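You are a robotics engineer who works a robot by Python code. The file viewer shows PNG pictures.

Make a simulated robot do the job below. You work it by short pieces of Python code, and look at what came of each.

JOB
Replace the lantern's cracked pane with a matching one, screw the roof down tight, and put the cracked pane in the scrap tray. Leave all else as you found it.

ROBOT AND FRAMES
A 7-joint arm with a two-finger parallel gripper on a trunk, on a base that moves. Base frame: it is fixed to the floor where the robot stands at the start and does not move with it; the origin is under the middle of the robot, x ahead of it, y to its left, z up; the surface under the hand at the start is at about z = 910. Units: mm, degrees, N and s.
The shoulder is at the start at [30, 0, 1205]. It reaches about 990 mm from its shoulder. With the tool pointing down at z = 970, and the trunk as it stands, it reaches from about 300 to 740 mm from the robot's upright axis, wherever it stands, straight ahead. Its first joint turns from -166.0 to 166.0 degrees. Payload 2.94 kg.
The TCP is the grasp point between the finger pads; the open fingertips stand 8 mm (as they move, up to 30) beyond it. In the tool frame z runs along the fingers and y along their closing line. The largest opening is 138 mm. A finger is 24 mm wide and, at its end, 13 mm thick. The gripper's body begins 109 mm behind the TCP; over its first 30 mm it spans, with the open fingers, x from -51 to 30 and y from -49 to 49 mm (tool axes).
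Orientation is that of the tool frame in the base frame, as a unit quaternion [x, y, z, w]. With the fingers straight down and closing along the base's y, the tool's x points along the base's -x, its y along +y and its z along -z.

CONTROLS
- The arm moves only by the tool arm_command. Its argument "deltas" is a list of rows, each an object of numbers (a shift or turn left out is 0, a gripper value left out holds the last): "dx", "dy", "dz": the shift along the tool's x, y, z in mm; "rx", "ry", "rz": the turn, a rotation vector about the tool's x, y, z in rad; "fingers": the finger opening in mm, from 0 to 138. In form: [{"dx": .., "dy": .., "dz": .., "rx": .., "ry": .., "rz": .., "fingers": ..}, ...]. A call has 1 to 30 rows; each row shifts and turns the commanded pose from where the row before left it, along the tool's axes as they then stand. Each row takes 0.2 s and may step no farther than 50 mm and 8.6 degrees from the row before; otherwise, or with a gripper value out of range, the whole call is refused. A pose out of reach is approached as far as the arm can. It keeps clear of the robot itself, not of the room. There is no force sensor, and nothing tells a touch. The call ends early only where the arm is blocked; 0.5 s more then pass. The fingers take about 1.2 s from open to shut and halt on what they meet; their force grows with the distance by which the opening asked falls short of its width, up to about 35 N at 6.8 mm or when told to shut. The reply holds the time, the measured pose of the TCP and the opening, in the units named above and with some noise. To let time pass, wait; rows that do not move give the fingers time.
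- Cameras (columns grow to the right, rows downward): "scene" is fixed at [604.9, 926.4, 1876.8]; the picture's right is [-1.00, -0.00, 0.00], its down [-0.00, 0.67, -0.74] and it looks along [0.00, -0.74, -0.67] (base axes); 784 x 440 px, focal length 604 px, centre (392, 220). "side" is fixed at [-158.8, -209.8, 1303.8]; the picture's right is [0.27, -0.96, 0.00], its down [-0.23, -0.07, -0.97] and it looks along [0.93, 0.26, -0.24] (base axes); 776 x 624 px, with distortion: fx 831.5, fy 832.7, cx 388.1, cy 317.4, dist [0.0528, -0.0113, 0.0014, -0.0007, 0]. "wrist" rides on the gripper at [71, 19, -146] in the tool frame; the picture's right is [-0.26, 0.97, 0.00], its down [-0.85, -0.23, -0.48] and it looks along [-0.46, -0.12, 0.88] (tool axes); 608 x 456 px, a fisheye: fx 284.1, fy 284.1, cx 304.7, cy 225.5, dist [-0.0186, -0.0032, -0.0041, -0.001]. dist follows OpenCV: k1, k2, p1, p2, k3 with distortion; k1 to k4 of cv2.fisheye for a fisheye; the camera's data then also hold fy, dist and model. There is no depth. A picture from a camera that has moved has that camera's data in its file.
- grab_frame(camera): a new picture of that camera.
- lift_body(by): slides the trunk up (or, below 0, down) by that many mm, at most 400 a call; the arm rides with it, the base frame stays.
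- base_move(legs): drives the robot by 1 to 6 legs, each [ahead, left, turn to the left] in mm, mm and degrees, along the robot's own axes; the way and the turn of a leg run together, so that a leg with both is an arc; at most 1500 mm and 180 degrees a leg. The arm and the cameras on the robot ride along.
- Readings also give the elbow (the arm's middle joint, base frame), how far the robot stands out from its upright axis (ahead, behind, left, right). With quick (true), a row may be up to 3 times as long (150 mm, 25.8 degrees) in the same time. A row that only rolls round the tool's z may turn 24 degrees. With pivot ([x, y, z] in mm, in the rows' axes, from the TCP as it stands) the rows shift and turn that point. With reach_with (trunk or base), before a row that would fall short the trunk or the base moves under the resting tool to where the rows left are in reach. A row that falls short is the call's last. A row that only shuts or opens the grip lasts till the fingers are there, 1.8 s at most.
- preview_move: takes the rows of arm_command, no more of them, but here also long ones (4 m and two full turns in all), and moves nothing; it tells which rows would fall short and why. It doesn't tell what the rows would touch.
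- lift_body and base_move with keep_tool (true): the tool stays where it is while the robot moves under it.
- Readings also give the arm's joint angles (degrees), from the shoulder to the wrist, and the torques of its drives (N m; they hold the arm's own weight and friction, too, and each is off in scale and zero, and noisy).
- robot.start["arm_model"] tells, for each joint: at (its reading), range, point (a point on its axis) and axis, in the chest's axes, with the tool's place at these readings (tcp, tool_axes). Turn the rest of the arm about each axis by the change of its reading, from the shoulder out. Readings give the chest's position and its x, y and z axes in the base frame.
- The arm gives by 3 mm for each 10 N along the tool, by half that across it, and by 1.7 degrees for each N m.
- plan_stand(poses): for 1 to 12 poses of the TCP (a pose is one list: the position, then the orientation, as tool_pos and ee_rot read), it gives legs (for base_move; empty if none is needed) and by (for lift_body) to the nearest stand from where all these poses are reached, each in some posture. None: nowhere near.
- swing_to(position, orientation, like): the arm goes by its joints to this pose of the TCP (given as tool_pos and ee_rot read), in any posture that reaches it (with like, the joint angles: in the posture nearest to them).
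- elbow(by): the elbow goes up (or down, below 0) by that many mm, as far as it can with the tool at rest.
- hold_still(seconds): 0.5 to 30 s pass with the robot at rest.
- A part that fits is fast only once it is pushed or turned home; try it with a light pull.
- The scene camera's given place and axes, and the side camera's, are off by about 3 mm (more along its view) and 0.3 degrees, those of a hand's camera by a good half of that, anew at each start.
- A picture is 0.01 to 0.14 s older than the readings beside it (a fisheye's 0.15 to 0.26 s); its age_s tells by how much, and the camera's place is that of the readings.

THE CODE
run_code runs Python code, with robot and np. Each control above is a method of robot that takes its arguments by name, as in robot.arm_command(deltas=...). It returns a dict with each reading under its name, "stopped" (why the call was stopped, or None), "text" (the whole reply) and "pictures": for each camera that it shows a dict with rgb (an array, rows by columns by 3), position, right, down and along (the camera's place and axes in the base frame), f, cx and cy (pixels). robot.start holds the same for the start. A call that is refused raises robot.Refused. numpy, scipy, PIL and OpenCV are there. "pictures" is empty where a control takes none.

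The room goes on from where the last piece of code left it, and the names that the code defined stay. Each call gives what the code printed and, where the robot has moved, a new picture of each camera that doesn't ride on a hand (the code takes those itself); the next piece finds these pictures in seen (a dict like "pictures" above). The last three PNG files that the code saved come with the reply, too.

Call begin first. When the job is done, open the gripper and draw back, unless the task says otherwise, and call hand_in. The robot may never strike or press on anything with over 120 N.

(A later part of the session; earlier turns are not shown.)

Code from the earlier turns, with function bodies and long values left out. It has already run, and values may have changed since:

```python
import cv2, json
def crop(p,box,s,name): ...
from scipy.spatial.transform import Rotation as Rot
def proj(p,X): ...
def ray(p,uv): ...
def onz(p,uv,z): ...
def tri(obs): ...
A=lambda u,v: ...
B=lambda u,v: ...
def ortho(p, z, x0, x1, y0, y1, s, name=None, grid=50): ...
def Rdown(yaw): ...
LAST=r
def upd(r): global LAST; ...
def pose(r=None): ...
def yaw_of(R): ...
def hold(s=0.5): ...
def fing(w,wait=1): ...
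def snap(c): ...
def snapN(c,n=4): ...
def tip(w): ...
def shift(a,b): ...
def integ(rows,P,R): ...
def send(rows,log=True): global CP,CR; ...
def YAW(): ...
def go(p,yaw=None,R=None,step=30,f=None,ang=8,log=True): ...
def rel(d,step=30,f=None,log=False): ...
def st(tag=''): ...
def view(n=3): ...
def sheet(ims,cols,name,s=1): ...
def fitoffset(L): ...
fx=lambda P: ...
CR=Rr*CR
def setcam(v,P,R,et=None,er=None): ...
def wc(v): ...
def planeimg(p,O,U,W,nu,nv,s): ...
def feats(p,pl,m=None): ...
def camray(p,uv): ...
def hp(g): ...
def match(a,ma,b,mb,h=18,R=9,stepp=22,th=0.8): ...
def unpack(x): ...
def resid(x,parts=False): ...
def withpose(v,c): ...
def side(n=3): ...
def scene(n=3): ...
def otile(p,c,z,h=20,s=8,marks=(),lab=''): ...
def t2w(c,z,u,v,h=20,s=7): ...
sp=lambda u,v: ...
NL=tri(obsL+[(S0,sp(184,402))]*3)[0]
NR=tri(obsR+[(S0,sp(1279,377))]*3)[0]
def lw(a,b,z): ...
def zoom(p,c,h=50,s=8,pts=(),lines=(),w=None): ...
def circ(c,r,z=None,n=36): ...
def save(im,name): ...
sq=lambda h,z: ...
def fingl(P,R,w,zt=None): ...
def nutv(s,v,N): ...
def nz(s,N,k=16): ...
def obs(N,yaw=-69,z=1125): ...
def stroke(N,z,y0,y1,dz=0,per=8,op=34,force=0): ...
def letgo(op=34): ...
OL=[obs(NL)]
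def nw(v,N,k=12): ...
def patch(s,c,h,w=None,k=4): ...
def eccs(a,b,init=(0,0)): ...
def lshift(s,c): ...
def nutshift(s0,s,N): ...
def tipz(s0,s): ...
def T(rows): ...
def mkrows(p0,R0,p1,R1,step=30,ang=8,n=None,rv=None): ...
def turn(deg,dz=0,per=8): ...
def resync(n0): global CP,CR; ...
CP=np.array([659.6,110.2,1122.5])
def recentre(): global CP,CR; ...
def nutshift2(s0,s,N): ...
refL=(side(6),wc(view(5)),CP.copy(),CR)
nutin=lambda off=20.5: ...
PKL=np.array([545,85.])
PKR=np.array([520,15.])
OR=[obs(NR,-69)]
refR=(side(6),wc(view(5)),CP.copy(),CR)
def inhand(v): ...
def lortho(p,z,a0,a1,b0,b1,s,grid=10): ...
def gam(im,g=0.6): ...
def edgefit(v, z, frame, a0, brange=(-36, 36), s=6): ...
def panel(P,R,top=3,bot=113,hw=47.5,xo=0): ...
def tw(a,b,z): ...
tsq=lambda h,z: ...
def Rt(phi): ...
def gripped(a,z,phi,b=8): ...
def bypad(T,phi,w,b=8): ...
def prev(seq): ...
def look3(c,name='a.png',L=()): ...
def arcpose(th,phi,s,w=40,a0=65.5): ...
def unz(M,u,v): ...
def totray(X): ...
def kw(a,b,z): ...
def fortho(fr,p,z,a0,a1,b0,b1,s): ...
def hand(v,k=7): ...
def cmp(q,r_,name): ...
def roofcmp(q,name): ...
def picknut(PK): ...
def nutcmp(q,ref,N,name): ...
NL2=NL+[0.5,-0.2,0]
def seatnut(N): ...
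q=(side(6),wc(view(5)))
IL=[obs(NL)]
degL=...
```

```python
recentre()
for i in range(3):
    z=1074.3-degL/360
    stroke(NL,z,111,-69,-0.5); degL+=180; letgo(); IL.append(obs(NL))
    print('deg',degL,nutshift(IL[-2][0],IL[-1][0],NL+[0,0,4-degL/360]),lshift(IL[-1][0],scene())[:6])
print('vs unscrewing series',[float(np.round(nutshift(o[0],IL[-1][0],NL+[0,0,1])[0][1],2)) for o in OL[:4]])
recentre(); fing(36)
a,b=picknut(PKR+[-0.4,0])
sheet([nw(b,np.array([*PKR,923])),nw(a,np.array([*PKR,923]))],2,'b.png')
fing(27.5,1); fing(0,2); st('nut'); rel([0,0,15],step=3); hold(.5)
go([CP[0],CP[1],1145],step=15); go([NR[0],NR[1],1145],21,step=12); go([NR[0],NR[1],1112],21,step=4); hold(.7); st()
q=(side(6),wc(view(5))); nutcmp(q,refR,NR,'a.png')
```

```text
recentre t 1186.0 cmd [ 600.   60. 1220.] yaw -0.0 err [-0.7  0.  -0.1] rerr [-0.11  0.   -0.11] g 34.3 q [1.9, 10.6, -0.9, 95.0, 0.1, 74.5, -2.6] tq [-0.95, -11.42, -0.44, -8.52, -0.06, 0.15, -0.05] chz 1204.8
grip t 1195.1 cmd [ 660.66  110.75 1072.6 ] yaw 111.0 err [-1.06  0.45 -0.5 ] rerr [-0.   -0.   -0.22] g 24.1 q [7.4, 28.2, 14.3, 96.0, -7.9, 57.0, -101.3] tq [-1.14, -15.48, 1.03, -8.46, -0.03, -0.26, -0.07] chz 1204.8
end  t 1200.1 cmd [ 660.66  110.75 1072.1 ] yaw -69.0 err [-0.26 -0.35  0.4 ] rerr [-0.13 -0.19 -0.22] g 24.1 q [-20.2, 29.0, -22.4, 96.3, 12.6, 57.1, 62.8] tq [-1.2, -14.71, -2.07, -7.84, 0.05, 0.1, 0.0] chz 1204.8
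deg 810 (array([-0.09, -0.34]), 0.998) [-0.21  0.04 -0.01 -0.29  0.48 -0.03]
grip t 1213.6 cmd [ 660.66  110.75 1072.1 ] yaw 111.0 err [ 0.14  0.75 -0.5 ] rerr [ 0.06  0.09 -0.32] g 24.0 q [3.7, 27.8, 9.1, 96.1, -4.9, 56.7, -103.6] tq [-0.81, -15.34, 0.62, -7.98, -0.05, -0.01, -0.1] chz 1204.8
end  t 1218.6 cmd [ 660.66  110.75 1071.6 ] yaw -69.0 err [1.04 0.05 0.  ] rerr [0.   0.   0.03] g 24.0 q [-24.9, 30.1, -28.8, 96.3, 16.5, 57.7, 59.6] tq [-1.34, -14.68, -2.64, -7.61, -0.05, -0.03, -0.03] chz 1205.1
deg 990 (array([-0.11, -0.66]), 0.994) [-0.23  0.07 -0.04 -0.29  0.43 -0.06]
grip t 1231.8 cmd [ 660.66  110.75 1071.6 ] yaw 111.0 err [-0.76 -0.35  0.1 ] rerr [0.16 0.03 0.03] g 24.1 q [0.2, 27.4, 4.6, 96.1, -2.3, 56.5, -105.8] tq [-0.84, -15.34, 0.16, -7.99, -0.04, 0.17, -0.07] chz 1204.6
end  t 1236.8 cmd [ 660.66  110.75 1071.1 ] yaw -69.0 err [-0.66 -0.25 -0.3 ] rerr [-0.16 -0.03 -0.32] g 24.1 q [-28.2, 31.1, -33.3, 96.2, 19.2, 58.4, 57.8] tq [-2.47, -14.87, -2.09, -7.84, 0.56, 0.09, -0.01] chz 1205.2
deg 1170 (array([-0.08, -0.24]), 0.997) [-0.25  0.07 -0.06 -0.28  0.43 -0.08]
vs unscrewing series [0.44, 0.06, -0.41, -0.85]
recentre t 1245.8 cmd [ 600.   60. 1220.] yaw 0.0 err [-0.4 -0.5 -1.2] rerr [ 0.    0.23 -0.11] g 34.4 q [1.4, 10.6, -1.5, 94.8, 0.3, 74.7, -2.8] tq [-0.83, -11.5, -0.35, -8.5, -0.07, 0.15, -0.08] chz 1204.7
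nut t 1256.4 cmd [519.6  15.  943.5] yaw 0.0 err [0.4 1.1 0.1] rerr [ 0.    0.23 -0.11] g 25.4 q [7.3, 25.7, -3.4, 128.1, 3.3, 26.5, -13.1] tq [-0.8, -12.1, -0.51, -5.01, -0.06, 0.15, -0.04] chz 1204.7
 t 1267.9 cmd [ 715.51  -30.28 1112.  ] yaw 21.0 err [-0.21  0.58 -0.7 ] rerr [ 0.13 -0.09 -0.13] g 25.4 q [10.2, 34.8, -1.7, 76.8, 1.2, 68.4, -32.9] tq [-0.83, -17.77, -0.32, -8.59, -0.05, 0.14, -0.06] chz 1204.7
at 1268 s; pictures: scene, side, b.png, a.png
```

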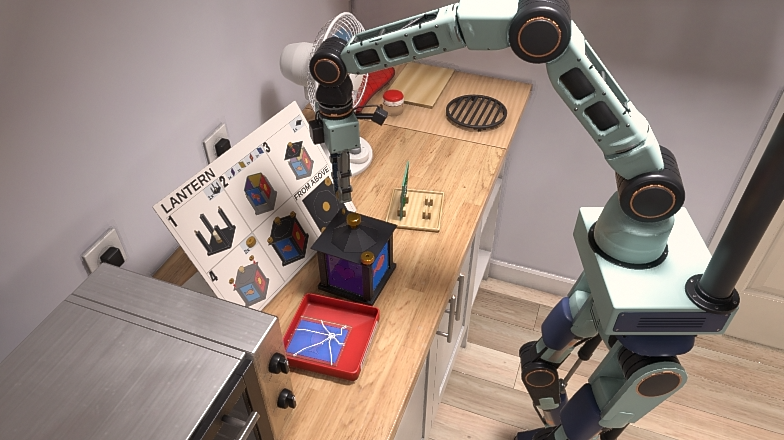

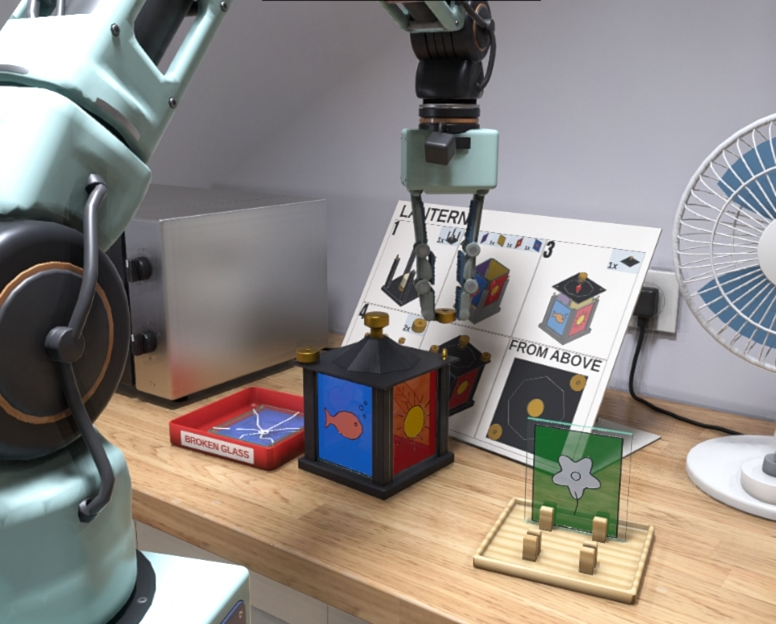

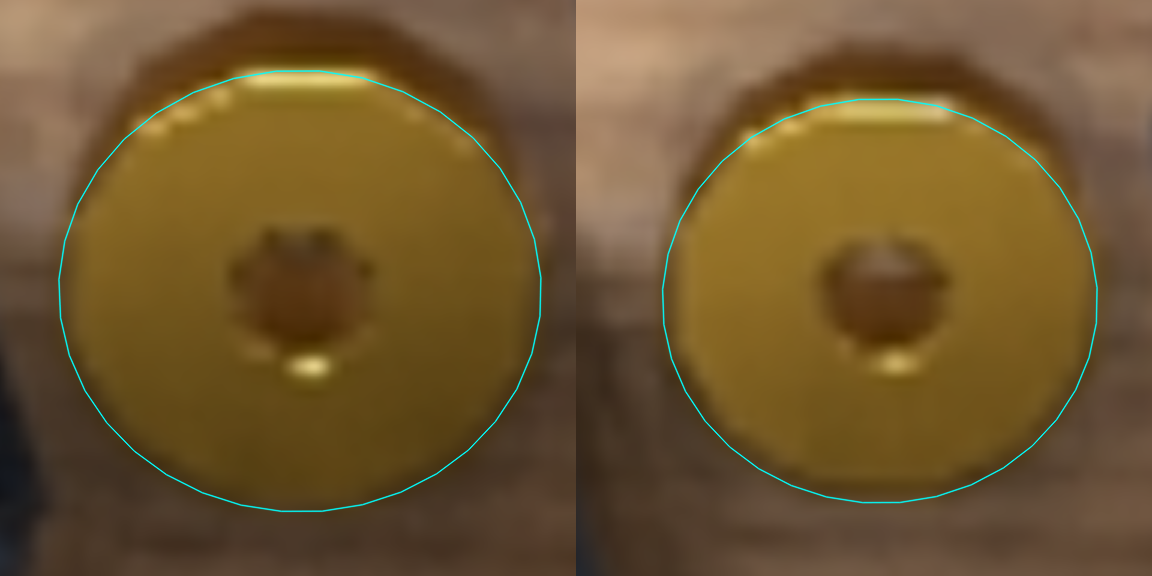

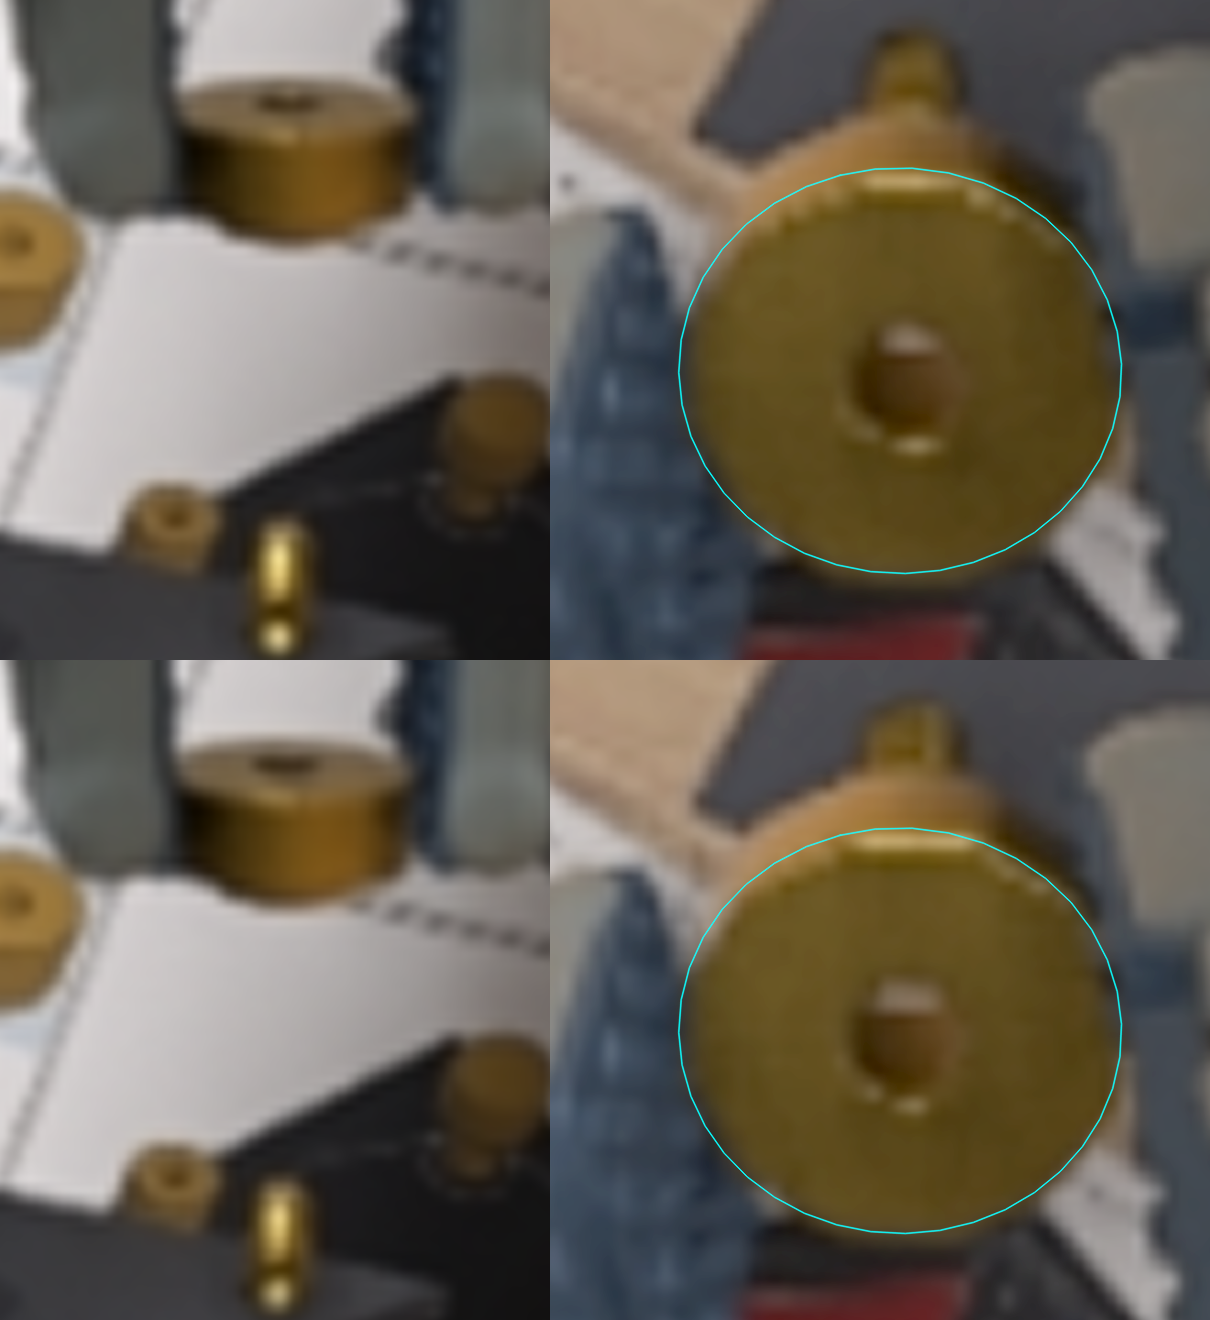

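```python
seatnut(NR+[0.4,0.1,0])
assert CP[2]<1075.5
go([NR[0]+0.2,NR[1],1073.3],21,log=False)
turn(-90,-0.3,5); st('start'); letgo(); IR=[obs(NR)]; print(nutshift(OR[-1][0],IR[-1][0],NR+[0,0,4]))
degR=90
for i in range(3):
    z=1074.2-degR/360
    stroke(NR,z,111,-69,-0.6); degR+=180; letgo(); IR.append(obs(NR))
    print('deg',degR,nutshift(IR[-2][0],IR[-1][0],NR+[0,0,4-degR/360]),lshift(IR[-1][0],scene())[:6])
print('vs unscrewing series',[float(np.round(nutshift(o[0],IR[-1][0],NR+[0,0,2])[0][1],2)) for o in OR])
save(np.vstack([np.hstack([nz(o[0],NR) for o in IR[-3:]]),np.hstack([nw(o[1],NR) for o in IR[-3:]])]),'a.png')
```

```text
t 1272.2 cmd [ 715.88  -30.13 1084.  ] yaw 21.0 err [-0.58 -0.87 -0.1 ] rerr [ 0.13 -0.09 -0.13] g 25.4 q [10.2, 36.3, -1.6, 79.0, 1.2, 64.7, -32.9] tq [-1.08, -18.01, -0.24, -8.18, -0.08, 0.16, -0.04] chz 1204.7
1082.0 [-0.95, -18.29, -0.39, -8.36, -0.06, 0.16, -0.06] [715.8, -29.8, 1082.0]
1081.0 [-0.92, -18.08, -0.42, -8.36, -0.08, 0.18, -0.05] [715.3, -30.0, 1080.8]
1080.0 [-0.94, -18.09, -0.44, -8.35, -0.05, 0.14, -0.06] [715.9, -29.8, 1079.1]
1079.0 [-1.04, -18.2, -0.34, -8.35, -0.02, 0.11, -0.06] [716.1, -30.9, 1078.6]
1078.0 [-0.85, -18.08, -0.33, -8.28, -0.05, 0.13, -0.08] [715.3, -29.7, 1077.1]
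1077.0 [-0.88, -18.12, -0.35, -8.31, -0.05, 0.12, -0.05] [715.3, -29.7, 1077.1]
1076.0 [-0.92, -18.07, -0.24, -8.43, -0.05, 0.11, -0.06] [715.9, -29.6, 1076.7]
1075.0 [-0.95, -18.04, -0.35, -8.37, -0.06, 0.18, -0.05] [715.0, -30.2, 1076.0]
1074.0 [-0.92, -17.94, -0.32, -8.04, -0.04, 0.26, -0.05] [715.9, -29.5, 1073.7]
1073.0 [-0.84, -16.51, -0.33, -7.27, -0.02, 0.28, -0.04] [715.9, -29.5, 1073.7]
contact
start t 1287.0 cmd [ 715.63  -30.33 1073.  ] yaw -69.0 err [0.47 0.33 0.4 ] rerr [-0.06 -0.09 -0.22] g 24.1 q [-2.1, 38.4, -20.8, 79.7, 14.0, 64.3, 48.5] tq [-2.02, -16.03, -1.69, -6.59, 0.22, 0.31, -0.03] chz 1204.7
(array([-0.03, -0.37]), 0.998)
grip t 1300.0 cmd [ 715.51  -30.28 1073.9 ] yaw 111.0 err [-0.91  1.08 -0.5 ] rerr [-0.16 -0.03  0.03] g 24.1 q [21.3, 37.8, 15.8, 79.8, -10.9, 63.9, -114.9] tq [-1.13, -17.93, 1.42, -8.46, -0.02, -0.08, -0.08] chz 1204.7
end  t 1305.6 cmd [ 715.51  -30.28 1073.3 ] yaw -69.0 err [-0.81 -0.62 -1.8 ] rerr [ 0.25 -0.04  0.03] g 24.1 q [-2.8, 38.6, -22.0, 79.8, 15.2, 64.5, 47.6] tq [-1.19, -20.93, -2.44, -9.73, 0.03, 0.01, -0.09] chz 1204.7
deg 270 (array([-0.  , -0.39]), 0.999) [-0.15 -0.1  -0.06 -0.17  0.35 -0.27]
grip t 1319.7 cmd [ 715.51  -30.28 1073.4 ] yaw 111.0 err [-0.91 -0.32  0.4 ] rerr [ 0.13  0.19 -0.06] g 24.1 q [19.6, 37.5, 12.9, 79.9, -8.7, 63.6, -116.5] tq [-0.86, -17.79, 1.02, -7.93, -0.05, 0.19, -0.04] chz 1205.8
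end  t 1324.7 cmd [ 715.51  -30.28 1072.8 ] yaw -69.0 err [-0.01  0.88 -0.  ] rerr [-0.06 -0.09 -0.06] g 24.1 q [-5.7, 39.4, -26.5, 79.8, 18.2, 65.0, 45.8] tq [-1.19, -17.77, -2.9, -7.35, 0.01, 0.09, -0.03] chz 1204.5
deg 450 (array([-0.08, -0.52]), 0.998) [-0.14 -0.09 -0.03 -0.21  0.39 -0.26]
grip t 1337.7 cmd [ 715.51  -30.28 1072.9 ] yaw 111.0 err [-1.61  0.08 -0.6 ] rerr [ 0.16  0.03 -0.06] g 23.9 q [17.0, 37.2, 8.8, 79.8, -5.9, 63.5, -118.2] tq [-1.12, -17.95, 0.89, -8.79, 0.02, -0.21, -0.04] chz 1204.3
end  t 1342.7 cmd [ 715.51  -30.28 1072.3 ] yaw -69.0 err [ 1.19 -1.72 -0.1 ] rerr [-0.22 -0.12 -0.22] g 23.9 q [-7.7, 40.2, -29.9, 79.9, 20.7, 65.3, 44.4] tq [-1.14, -17.14, -2.99, -8.36, 0.15, 0.28, -0.03] chz 1204.8
deg 630 (array([-0. , -0.4]), 0.998) [-0.14 -0.08 -0.02 -0.24  0.41 -0.25]
vs unscrewing series [1.98, 1.6, 1.15, 0.82, 0.24, -0.2, -0.72, -1.16, -1.7, -1.69]
at 1347 s; pictures: scene, side, a.png
```

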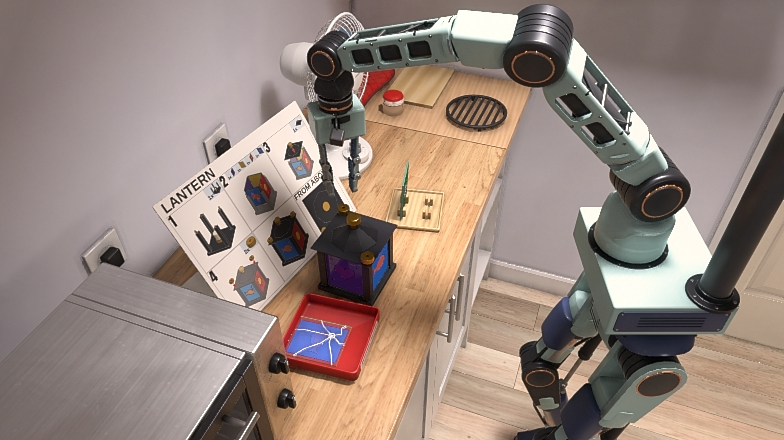

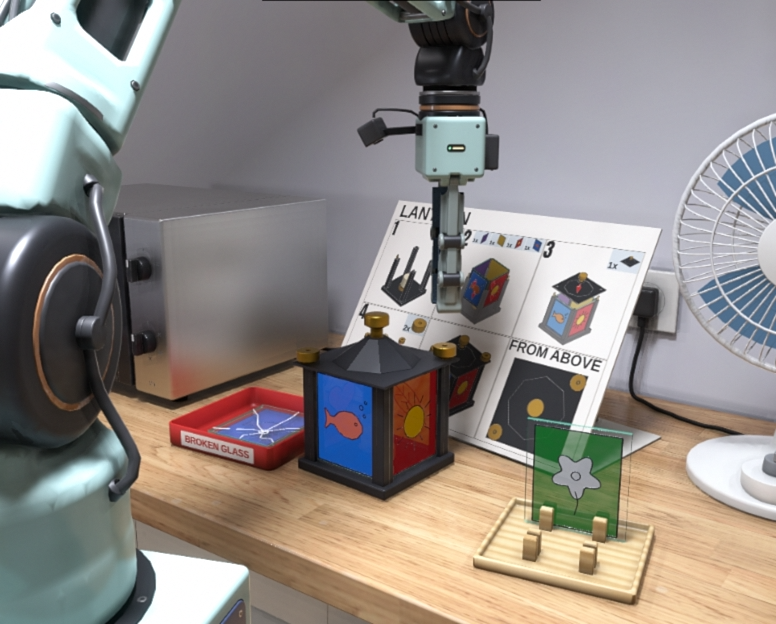

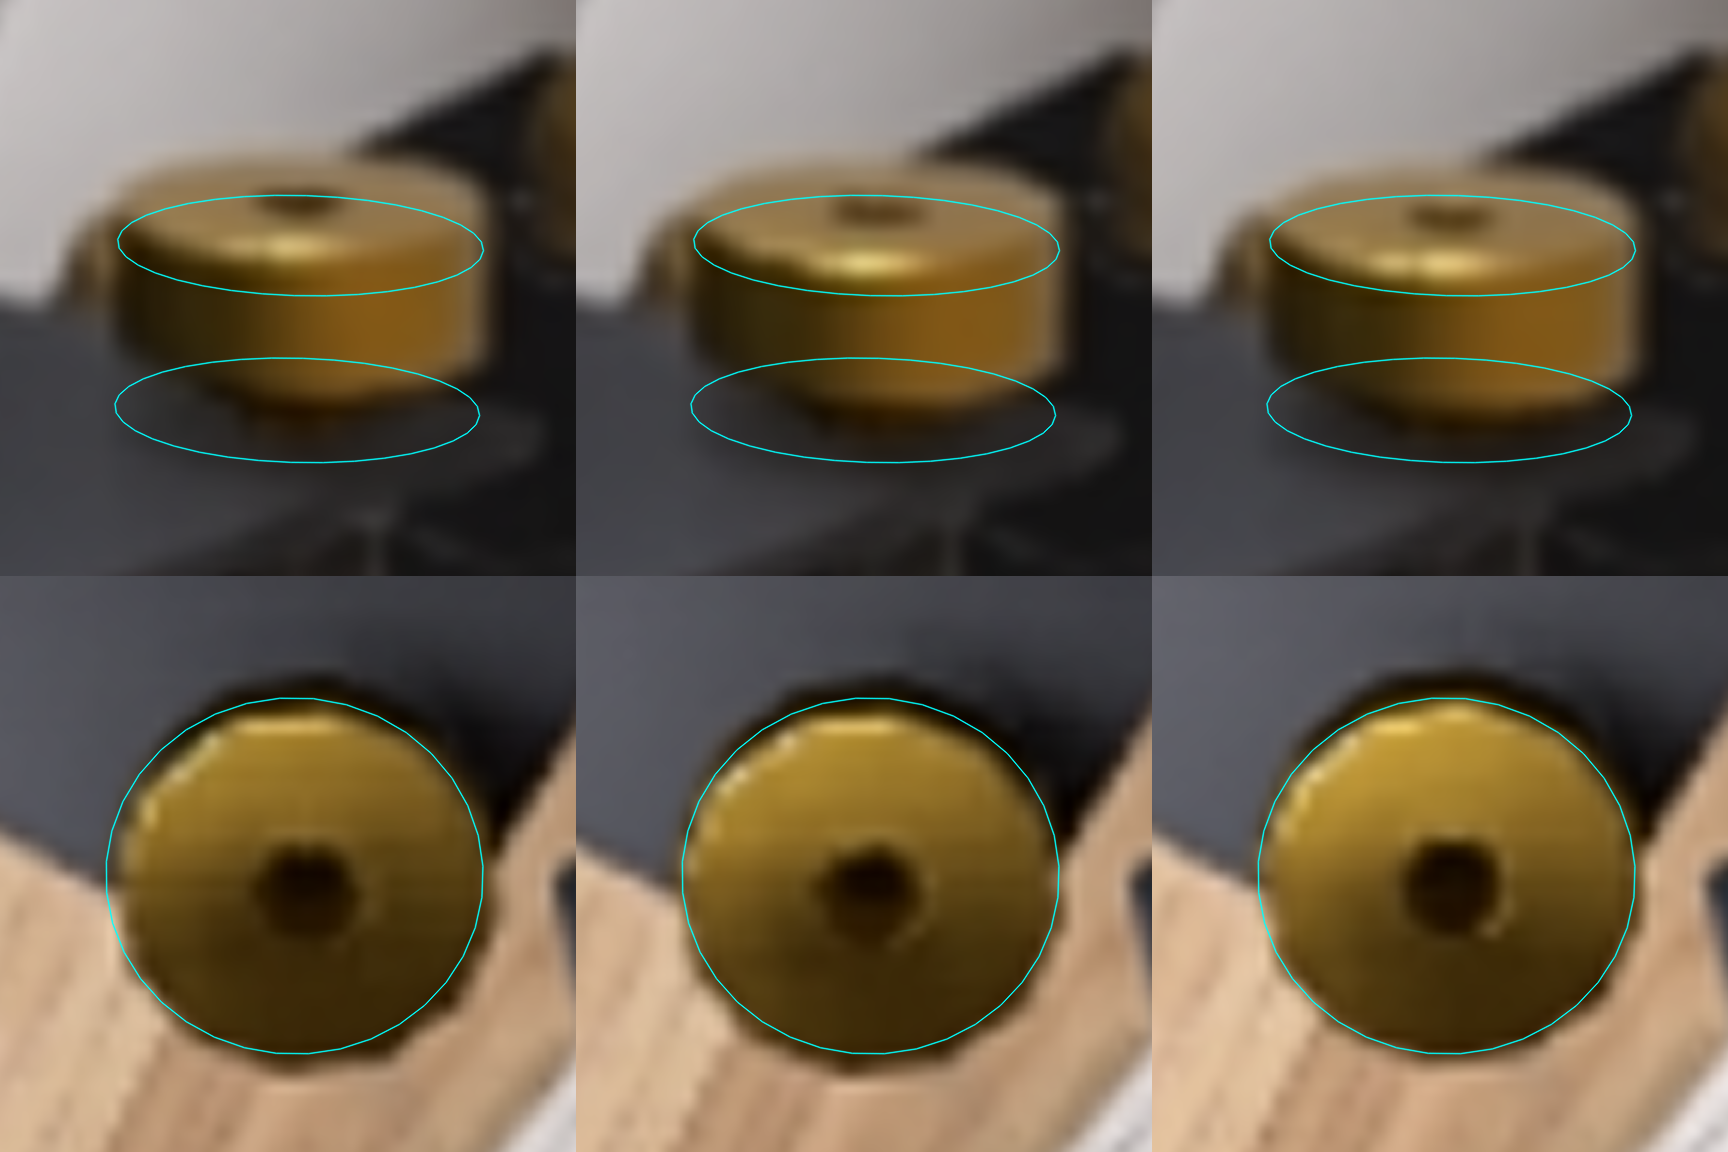

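```python
recentre(); go([NR[0],NR[1],1180],30)
for i in range(3):
    z=1074.3-degR/360
    stroke(NR,z,111,-69,-0.5); degR+=180; letgo(); IR.append(obs(NR))
    print('deg',degR,nutshift(IR[-2][0],IR[-1][0],NR+[0,0,4-degR/360]),lshift(IR[-1][0],scene())[:6])
print('vs unscrewing series',[float(np.round(nutshift(o[0],IR[-1][0],NR+[0,0,1])[0][1],2)) for o in OR[:4]])
def basesh(s0,s):
    o=[]
    for X in (lw(-64,-64,918),lw(-64,60,918),lw(60,-64,918)):
        a=patch(s0,X,9,12); b=patch(s,X,18,24)
        f=lambda i:cv2.GaussianBlur(i.astype(np.float32)[...,0],(0,0),2)
        m=cv2.matchTemplate(f(b),f(a),cv2.TM_CCOEFF_NORMED); j,i=np.unravel_index(m.argmax(),m.shape); o+=[(i-48)/4,(j-36)/4]
    return np.array(o)
def creep(maxdeg,stepd=5,tq=0.12):
    s0=side(2); done=0
    while done<maxdeg:
        turn(-stepd,0,stepd); done+=stepd; t7=LAST['joint torques'][6]; sh=basesh(s0,side(1))
        lag=(yaw_of(pose()[1])-yaw_of(CR)+180)%360-180
        hit=t7>tq or np.abs(sh).max()>=1.0
        if hit or t7>0.03 or done%30==0: print(done,'t7',t7,'lag %.2f'%lag,'g',LAST['grip_width'],sh)
        if hit: return done,True
    return done,False
stroke(NR,1074.2-degR/360,111,106,0); d,hit=creep(175); degR+=5+d; print(degR,hit)
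```

```text
recentre t 1351.7 cmd [ 600.   60. 1220.] yaw -0.0 err [ 0.3  0.  -0.1] rerr [-0.11  0.11  0.  ] g 34.3 q [2.0, 10.6, -0.5, 95.0, -0.2, 74.5, -2.5] tq [-1.0, -11.37, -0.3, -8.55, -0.05, 0.16, -0.05] chz 1205.1
grip t 1360.9 cmd [ 715.42  -30.31 1072.6 ] yaw 111.0 err [ 0.18 -0.99  1.3 ] rerr [ 0.1   0.35 -0.32] g 24.0 q [21.8, 38.1, 16.3, 79.5, -11.2, 64.1, -114.6] tq [-1.33, -18.39, 1.7, -8.59, 0.06, -0.43, -0.04] chz 1205.1
end  t 1365.9 cmd [ 715.42  -30.31 1072.1 ] yaw -69.0 err [-1.62  0.01  0.4 ] rerr [ 0.12 -0.22 -0.06] g 24.0 q [-2.7, 38.5, -21.7, 80.1, 14.9, 64.0, 47.9] tq [-1.42, -17.62, -2.46, -8.07, 0.1, 0.0, -0.02] chz 1205.1
deg 810 (array([ 0.1 , -0.61]), 0.996) [-0.1  -0.12 -0.   -0.21  0.39 -0.25]
grip t 1379.2 cmd [ 715.42  -30.31 1072.1 ] yaw 111.0 err [-1.02 -0.49  0.5 ] rerr [ 0.04  0.25 -0.22] g 24.1 q [19.8, 37.8, 13.1, 79.5, -8.9, 64.0, -116.2] tq [-1.2, -18.19, 1.13, -8.67, -0.03, -0.21, -0.04] chz 1203.5
end  t 1384.2 cmd [ 715.42  -30.31 1071.6 ] yaw -69.0 err [-0.12  0.51 -0.3 ] rerr [ 0.06 -0.32 -0.38] g 24.1 q [-4.5, 38.9, -24.5, 80.2, 16.9, 64.3, 46.9] tq [-1.33, -17.34, -2.8, -8.1, 0.07, 0.06, -0.05] chz 1203.5
deg 990 (array([ 0.02, -0.33]), 0.997) [-0.1  -0.1   0.02 -0.24  0.38 -0.27]
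grip t 1397.0 cmd [ 715.42  -30.31 1071.5 ] yaw 111.0 err [0.28 0.11 0.4 ] rerr [ 0.04  0.25 -0.22] g 23.8 q [18.4, 37.6, 11.0, 79.7, -7.5, 63.6, -117.1] tq [-0.77, -17.67, 0.63, -8.07, -0.11, 0.35, -0.07] chz 1204.8
end  t 1402.6 cmd [ 715.42  -30.31 1071.  ] yaw -69.0 err [-0.02  0.61  0.5 ] rerr [ 0.12 -0.22 -0.38] g 23.8 q [-6.7, 39.7, -28.1, 80.4, 19.6, 64.6, 45.0] tq [-1.42, -20.52, -3.65, -9.26, -0.18, -0.11, -0.1] chz 1205.3
deg 1170 (array([ 0.02, -0.49]), 0.998) [-0.1  -0.09  0.04 -0.25  0.4  -0.25]
vs unscrewing series [0.5, 0.13, -0.3, -0.61]
grip t 1416.5 cmd [ 715.42  -30.31 1070.9 ] yaw 111.0 err [-0.02  0.81 -0.9 ] rerr [-0.19  0.13 -0.32] g 24.4 q [16.3, 37.4, 7.8, 79.7, -5.5, 63.4, -118.2] tq [-1.26, -18.17, 0.7, -8.71, 0.01, -0.2, -0.04] chz 1204.2
end  t 1417.0 cmd [ 715.42  -30.31 1070.9 ] yaw 106.0 err [-0.02  0.81 -0.9 ] rerr [-0.18  0.14  0.1 ] g 24.4 q [15.6, 37.3, 6.9, 79.7, -4.8, 63.4, -114.0] tq [-2.03, -17.92, 0.83, -8.61, 0.35, 0.05, -0.01] chz 1204.2
30 t7 0.0 lag -0.21 g 24.4 [-0.5  0.   0.   0.   0.   0. ]
60 t7 -0.02 lag -0.18 g 24.4 [-0.75  0.    0.   -0.25  0.    0.  ]
90 t7 -0.02 lag 0.02 g 24.4 [-0.5   0.    0.   -0.25  0.    0.  ]
120 t7 0.0 lag -0.31 g 24.4 [-0.5   0.25  0.   -0.25  0.    0.25]
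150 t7 0.0 lag -0.24 g 24.4 [-0.5   0.25 -0.25 -0.5   0.    0.5 ]
1350 False
at 1436 s; pictures: scene, side
```

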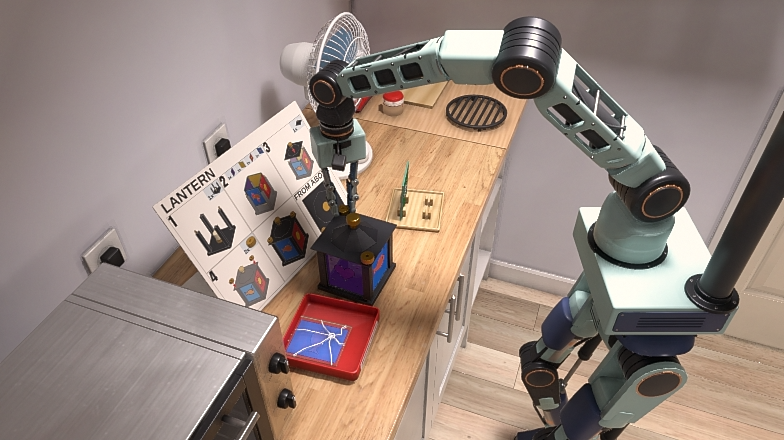

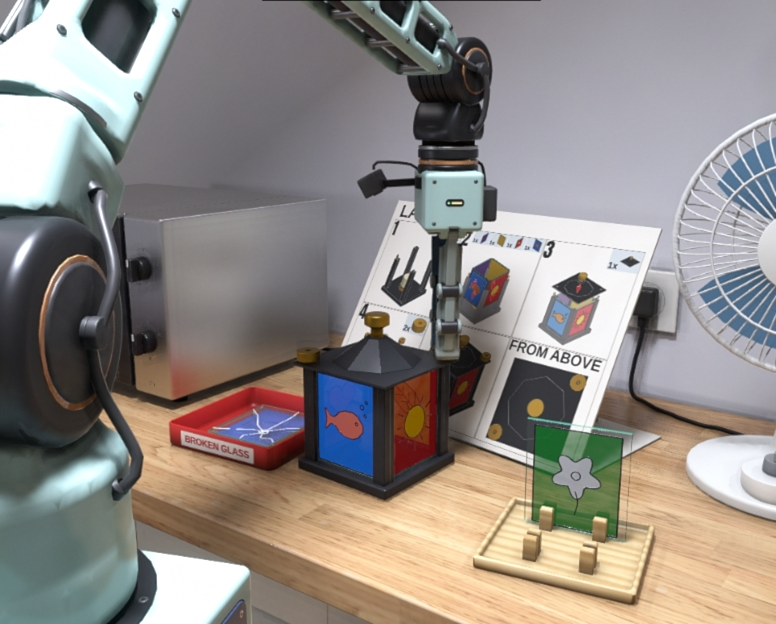

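```python
letgo(); recentre(); go([NR[0],NR[1],1180],30)
def creep(maxdeg,stepd=4,tq=0.12):
    s0=side(2); done=0; z0=CP[2]
    while done<maxdeg:
        done+=stepd; turn(-stepd,z0-done/360-CP[2],stepd); t7=LAST['joint torques'][6]; sh=basesh(s0,side(1))
        lag=(yaw_of(pose()[1])-yaw_of(CR)+180)%360-180
        hit=t7>tq or np.abs(sh).max()>=1.25
        if hit or t7>0.03 or done%20==0: print(done,'t7',t7,'lag %.2f'%lag,'g',LAST['grip_width'],sh,LAST['joint torques'][1])
        if hit: return done,True
    return done,False
stroke(NR,1070.2,111,107,0); d,hit=creep(176); degR+=4+d; print(degR,hit); st()
q=(side(6),wc(view(5))); save(np.hstack(nutv(*q,NR)),'a.png')
```

```text
recentre t 1443.7 cmd [ 600.   60. 1220.] yaw -0.0 err [ 0.3 -0.5  0.6] rerr [ 0.    0.   -0.34] g 34.3 q [2.2, 10.6, -0.6, 94.8, 0.1, 74.7, -2.6] tq [-1.22, -11.38, -0.56, -8.46, -0.01, 0.15, -0.06] chz 1205.4
grip t 1452.9 cmd [ 715.42  -30.31 1070.2 ] yaw 111.0 err [-0.62  1.71 -0.3 ] rerr [-0.12  0.22 -0.06] g 23.9 q [21.6, 38.2, 16.3, 79.7, -11.3, 63.9, -114.5] tq [-0.4, -17.33, 0.97, -7.55, -0.22, 0.76, -0.06] chz 1205.4
end  t 1453.4 cmd [ 715.42  -30.31 1070.2 ] yaw 107.0 err [ 1.28  0.61 -1.5 ] rerr [-0.12  0.23  0.25] g 23.9 q [21.1, 38.1, 15.5, 79.6, -10.7, 63.8, -111.2] tq [-1.18, -17.21, 0.64, -7.89, -0.07, 0.5, -0.05] chz 1205.4
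20 t7 -0.03 lag 0.24 g 23.9 [-0.25  0.    0.    0.    0.    0.  ] -17.31
40 t7 -0.04 lag 0.25 g 23.9 [-0.25  0.    0.   -0.25  0.    0.  ] -17.48
60 t7 -0.02 lag -0.24 g 23.9 [-0.5   0.    0.   -0.25  0.    0.  ] -17.96
80 t7 0.0 lag 0.17 g 23.9 [-0.75  0.    0.   -0.25  0.    0.  ] -17.92
92 t7 0.05 lag 0.04 g 23.9 [-1.    0.    0.   -0.25  0.    0.  ] -17.36
96 t7 0.06 lag 0.00 g 23.9 [-1.    0.    0.   -0.25  0.    0.  ] -17.74
100 t7 0.06 lag 0.21 g 23.9 [-1.    0.    0.   -0.25  0.    0.25] -17.77
104 t7 0.07 lag 0.07 g 23.9 [-1.    0.    0.   -0.25  0.    0.25] -17.31
108 t7 0.07 lag 0.41 g 23.9 [-1.    0.    0.   -0.25  0.    0.25] -17.77
112 t7 0.09 lag 0.16 g 23.9 [-1.    0.    0.   -0.25  0.    0.25] -17.59
116 t7 0.09 lag -0.08 g 23.9 [-0.75  0.    0.   -0.25  0.    0.25] -17.15
120 t7 0.11 lag 0.23 g 23.9 [-1.    0.    0.   -0.25 -0.25  0.25] -17.36
124 t7 0.11 lag 0.29 g 23.9 [-1.    0.    0.   -0.25 -0.25  0.25] -17.63
128 t7 0.13 lag 0.47 g 23.9 [-1.    0.    0.   -0.5  -0.25  0.25] -16.94
1482 True
 t 1470.2 cmd [ 715.42  -30.31 1069.8 ] yaw -21.0 err [ 1.28 -0.29  0.  ] rerr [-0.15 -0.2   0.47] g 23.9 q [3.7, 37.5, -11.6, 80.0, 7.8, 63.0, 4.1] tq [-0.52, -16.94, -1.82, -6.59, -0.15, 1.05, 0.13] chz 1205.4
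at 1471 s; pictures: scene, side, a.png
```

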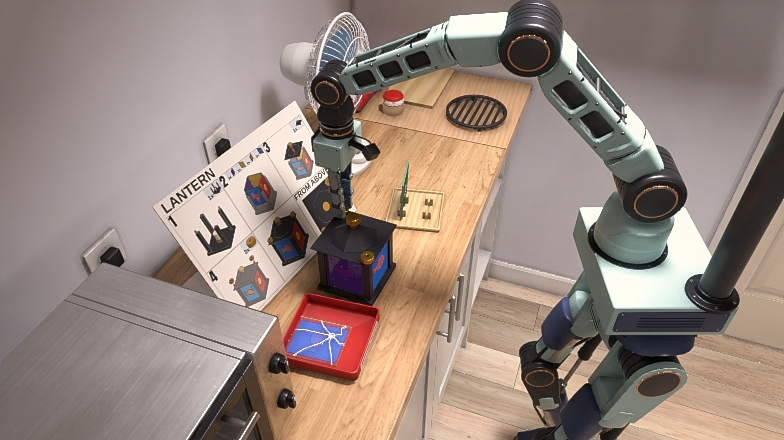

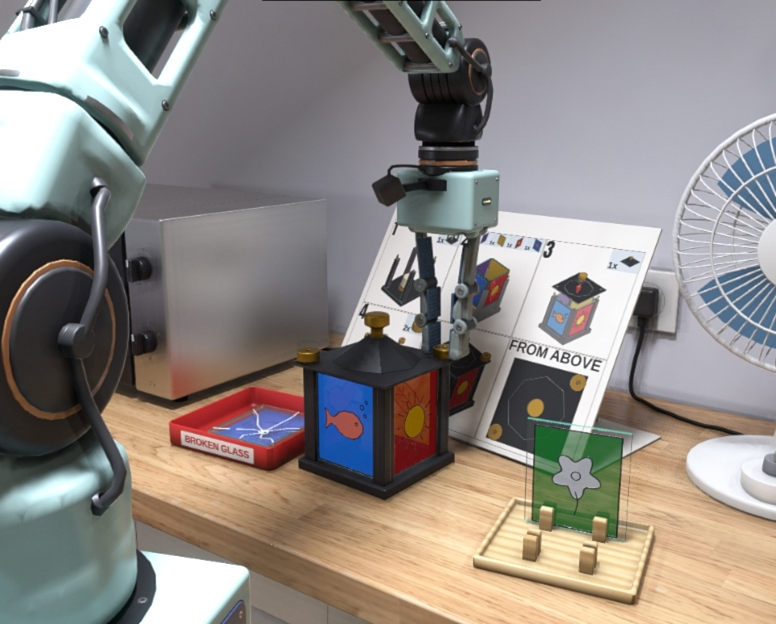

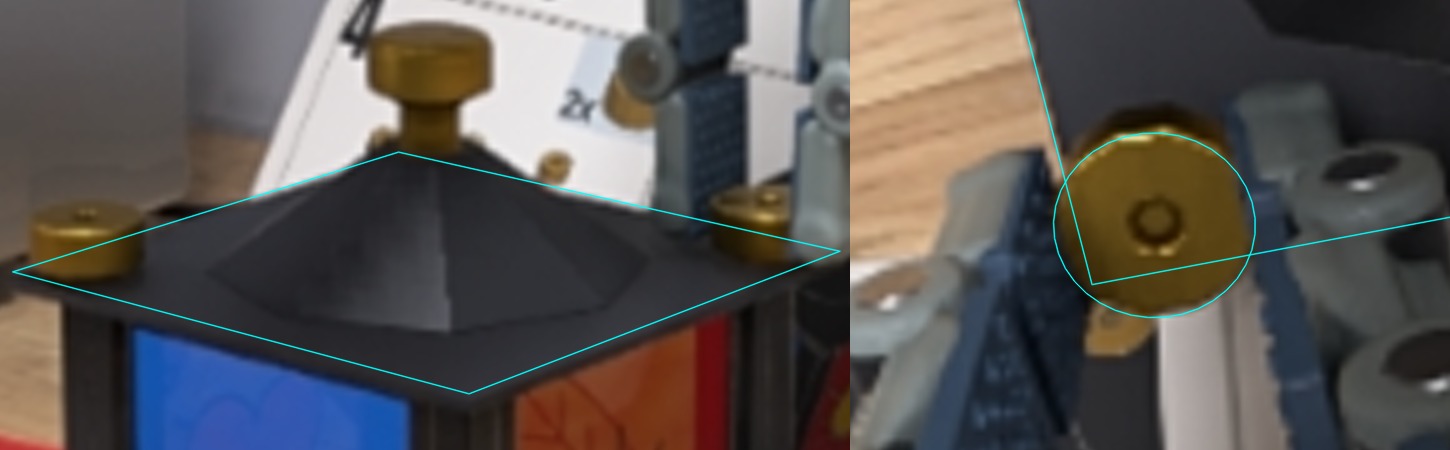

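```python
w0=wc(view(5)); fing(31,2); hold(1); w1=wc(view(5)); st('open'); rel([0,0,25],step=8); IR.append(obs(NR))
print('vs original',nutshift(OR[0][0],IR[-1][0],NR),lshift(IR[-1][0],scene())[:6])
sheet([gam(nw(w0,NR),.7),gam(nw(w1,NR),.7),nz(OR[0][0],NR),nz(IR[-1][0],NR)],2,'a.png')
stroke(NR,1070.0,99,97,0); d,hit=creep(40,3,0.2); print(d,hit); st()
```

```text
open t 1473.7 cmd [ 715.42  -30.31 1069.8 ] yaw -21.0 err [-0.12 -0.19  0.9 ] rerr [-0.15 -0.2  -0.23] g 31.0 q [3.5, 37.5, -11.8, 80.2, 7.9, 62.9, 4.8] tq [-0.96, -17.76, -1.42, -8.06, -0.08, 0.12, -0.06] chz 1205.4
vs original (array([0.02, 0.11]), 0.998) [ 0.48 -0.18  0.48 -0.49  0.18 -0.31]
grip t 1486.8 cmd [ 715.42  -30.31 1070.  ] yaw 99.0 err [ 0.58  0.41 -0.8 ] rerr [ 0.09 -0.07  0.08] g 25.7 q [19.7, 37.8, 13.0, 79.7, -8.7, 63.6, -104.6] tq [-0.56, -17.44, 0.61, -7.07, -0.18, 0.78, -0.04] chz 1205.4
end  t 1487.3 cmd [ 715.42  -30.31 1070.  ] yaw 97.0 err [ 0.58  0.41 -0.8 ] rerr [ 0.09 -0.08  0.54] g 25.7 q [19.5, 37.7, 12.7, 79.8, -8.5, 63.5, -103.1] tq [-1.12, -17.46, 0.56, -6.96, 0.13, 1.06, 0.14] chz 1205.4
3 t7 0.14 lag 0.62 g 25.7 [0. 0. 0. 0. 0. 0.] -17.63
6 t7 0.15 lag 0.30 g 25.7 [0. 0. 0. 0. 0. 0.] -17.9
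9 t7 0.11 lag 0.55 g 25.7 [0. 0. 0. 0. 0. 0.] -17.68
12 t7 0.16 lag 0.23 g 25.7 [0. 0. 0. 0. 0. 0.] -17.93
15 t7 0.13 lag 0.47 g 25.7 [0. 0. 0. 0. 0. 0.] -17.26
18 t7 0.14 lag 0.46 g 25.7 [-0.25  0.    0.    0.    0.    0.  ] -17.41
21 t7 0.17 lag 0.37 g 25.7 [0. 0. 0. 0. 0. 0.] -16.97
24 t7 0.18 lag 0.66 g 25.7 [0. 0. 0. 0. 0. 0.] -17.84
27 t7 0.2 lag 0.32 g 25.7 [0. 0. 0. 0. 0. 0.] -16.94
30 t7 0.19 lag 0.43 g 25.7 [-0.25  0.    0.   -0.25  0.    0.  ] -17.81
33 t7 0.2 lag 0.54 g 25.7 [-0.25  0.    0.   -0.25  0.    0.  ] -17.99
36 t7 0.21 lag 0.62 g 25.7 [-0.5   0.    0.   -0.25  0.    0.  ] -17.87
36 True
 t 1493.4 cmd [ 715.42  -30.31 1069.9 ] yaw 61.0 err [ 0.68  0.51 -0.7 ] rerr [-0.14 -0.22  0.62] g 25.7 q [13.6, 37.1, 3.7, 80.1, -2.6, 62.7, -71.0] tq [-1.08, -17.87, -0.18, -6.84, 0.2, 0.84, 0.21] chz 1205.9
at 1493 s; pictures: scene, side, a.png
```

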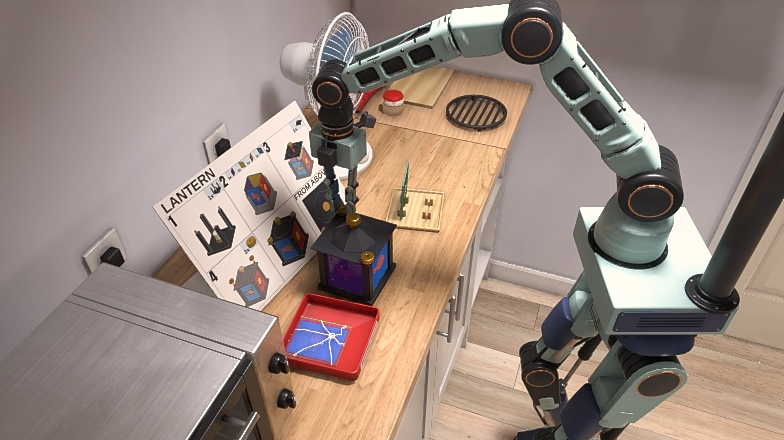

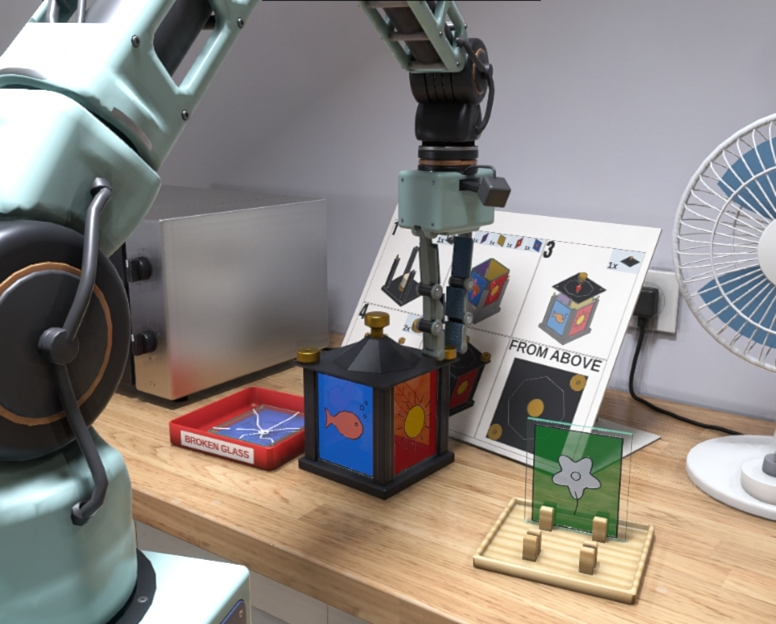

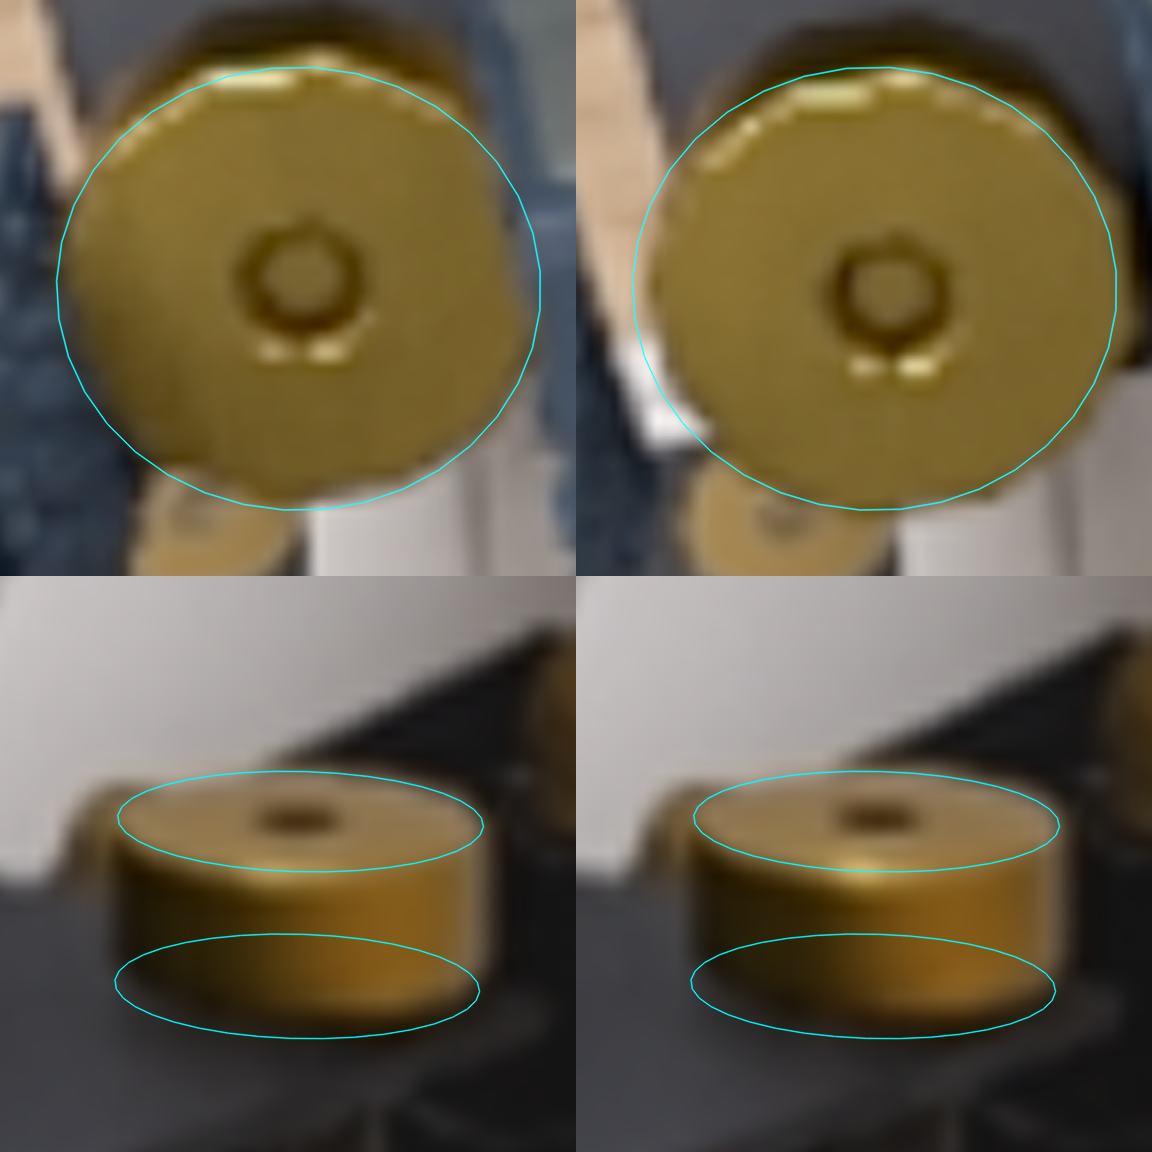

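```python
d,hit=creep(40,2,0.28); print(d,hit); st()
fing(31,2); rel([0,0,25],step=8); IR.append(obs(NR)); print('vs original',nutshift(OR[0][0],IR[-1][0],NR),lshift(IR[-1][0],scene())[:6])
recentre(); fing(36)
o1=obs(NL,111); o2=obs(NL,-69)
sheet([otile(o[1],NL,1050.7,20,14,marks=(3.3,12.7)) for o in (o1,o2)],2,'a.png')
```

```text
2 t7 0.19 lag 0.77 g 25.7 [0. 0. 0. 0. 0. 0.] -17.9
4 t7 0.2 lag 0.67 g 25.7 [0. 0. 0. 0. 0. 0.] -17.43
8 t7 0.21 lag 0.51 g 25.7 [0. 0. 0. 0. 0. 0.] -17.41
10 t7 0.12 lag 0.31 g 25.7 [0. 0. 0. 0. 0. 0.] -17.23
12 t7 0.21 lag 0.72 g 25.7 [0. 0. 0. 0. 0. 0.] -17.65
14 t7 0.22 lag 0.67 g 26.2 [0. 0. 0. 0. 0. 0.] -17.81
18 t7 0.22 lag 0.71 g 26.2 [0. 0. 0. 0. 0. 0.] -17.81
20 t7 0.19 lag 0.50 g 26.2 [-0.25  0.    0.    0.    0.    0.  ] -17.22
22 t7 0.18 lag 0.65 g 26.2 [-0.25  0.    0.    0.    0.    0.  ] -17.14
24 t7 0.14 lag 0.47 g 26.2 [-0.25  0.    0.    0.    0.    0.  ] -17.68
26 t7 0.08 lag 0.19 g 26.2 [-0.25  0.    0.    0.    0.    0.  ] -17.35
28 t7 0.1 lag 0.63 g 26.2 [-0.25  0.    0.    0.    0.    0.  ] -17.61
30 t7 0.06 lag 0.23 g 26.2 [-0.25  0.    0.    0.    0.    0.  ] -18.21
32 t7 0.04 lag 0.31 g 25.7 [-0.25  0.    0.    0.    0.    0.  ] -17.65
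40 t7 -0.08 lag -0.00 g 24.7 [-0.25  0.    0.    0.    0.    0.  ] -18.09
40 False
 t 1503.1 cmd [ 715.42  -30.31 1069.8 ] yaw 21.0 err [-0.32 -0.49 -0.3 ] rerr [-0.13  0.09 -0.  ] g 24.7 q [8.0, 37.3, -4.8, 79.9, 3.1, 63.0, -34.4] tq [-0.53, -18.09, -0.68, -7.86, 0.01, 0.27, -0.08] chz 1205.9
vs original (array([ 0.18, -0.  ]), 0.999) [ 0.37 -0.19  0.46 -0.49  0.3  -0.29]
recentre t 1514.2 cmd [ 600.   60. 1220.] yaw 0.0 err [-0.5  0.9  0.1] rerr [0.   0.11 0.  ] g 30.8 q [-0.4, 10.6, -3.5, 95.0, 0.6, 74.4, -3.3] tq [-0.91, -11.73, -0.39, -8.47, -0.05, 0.15, -0.05] chz 1206.0
at 1528 s; pictures: scene, side, a.png
```

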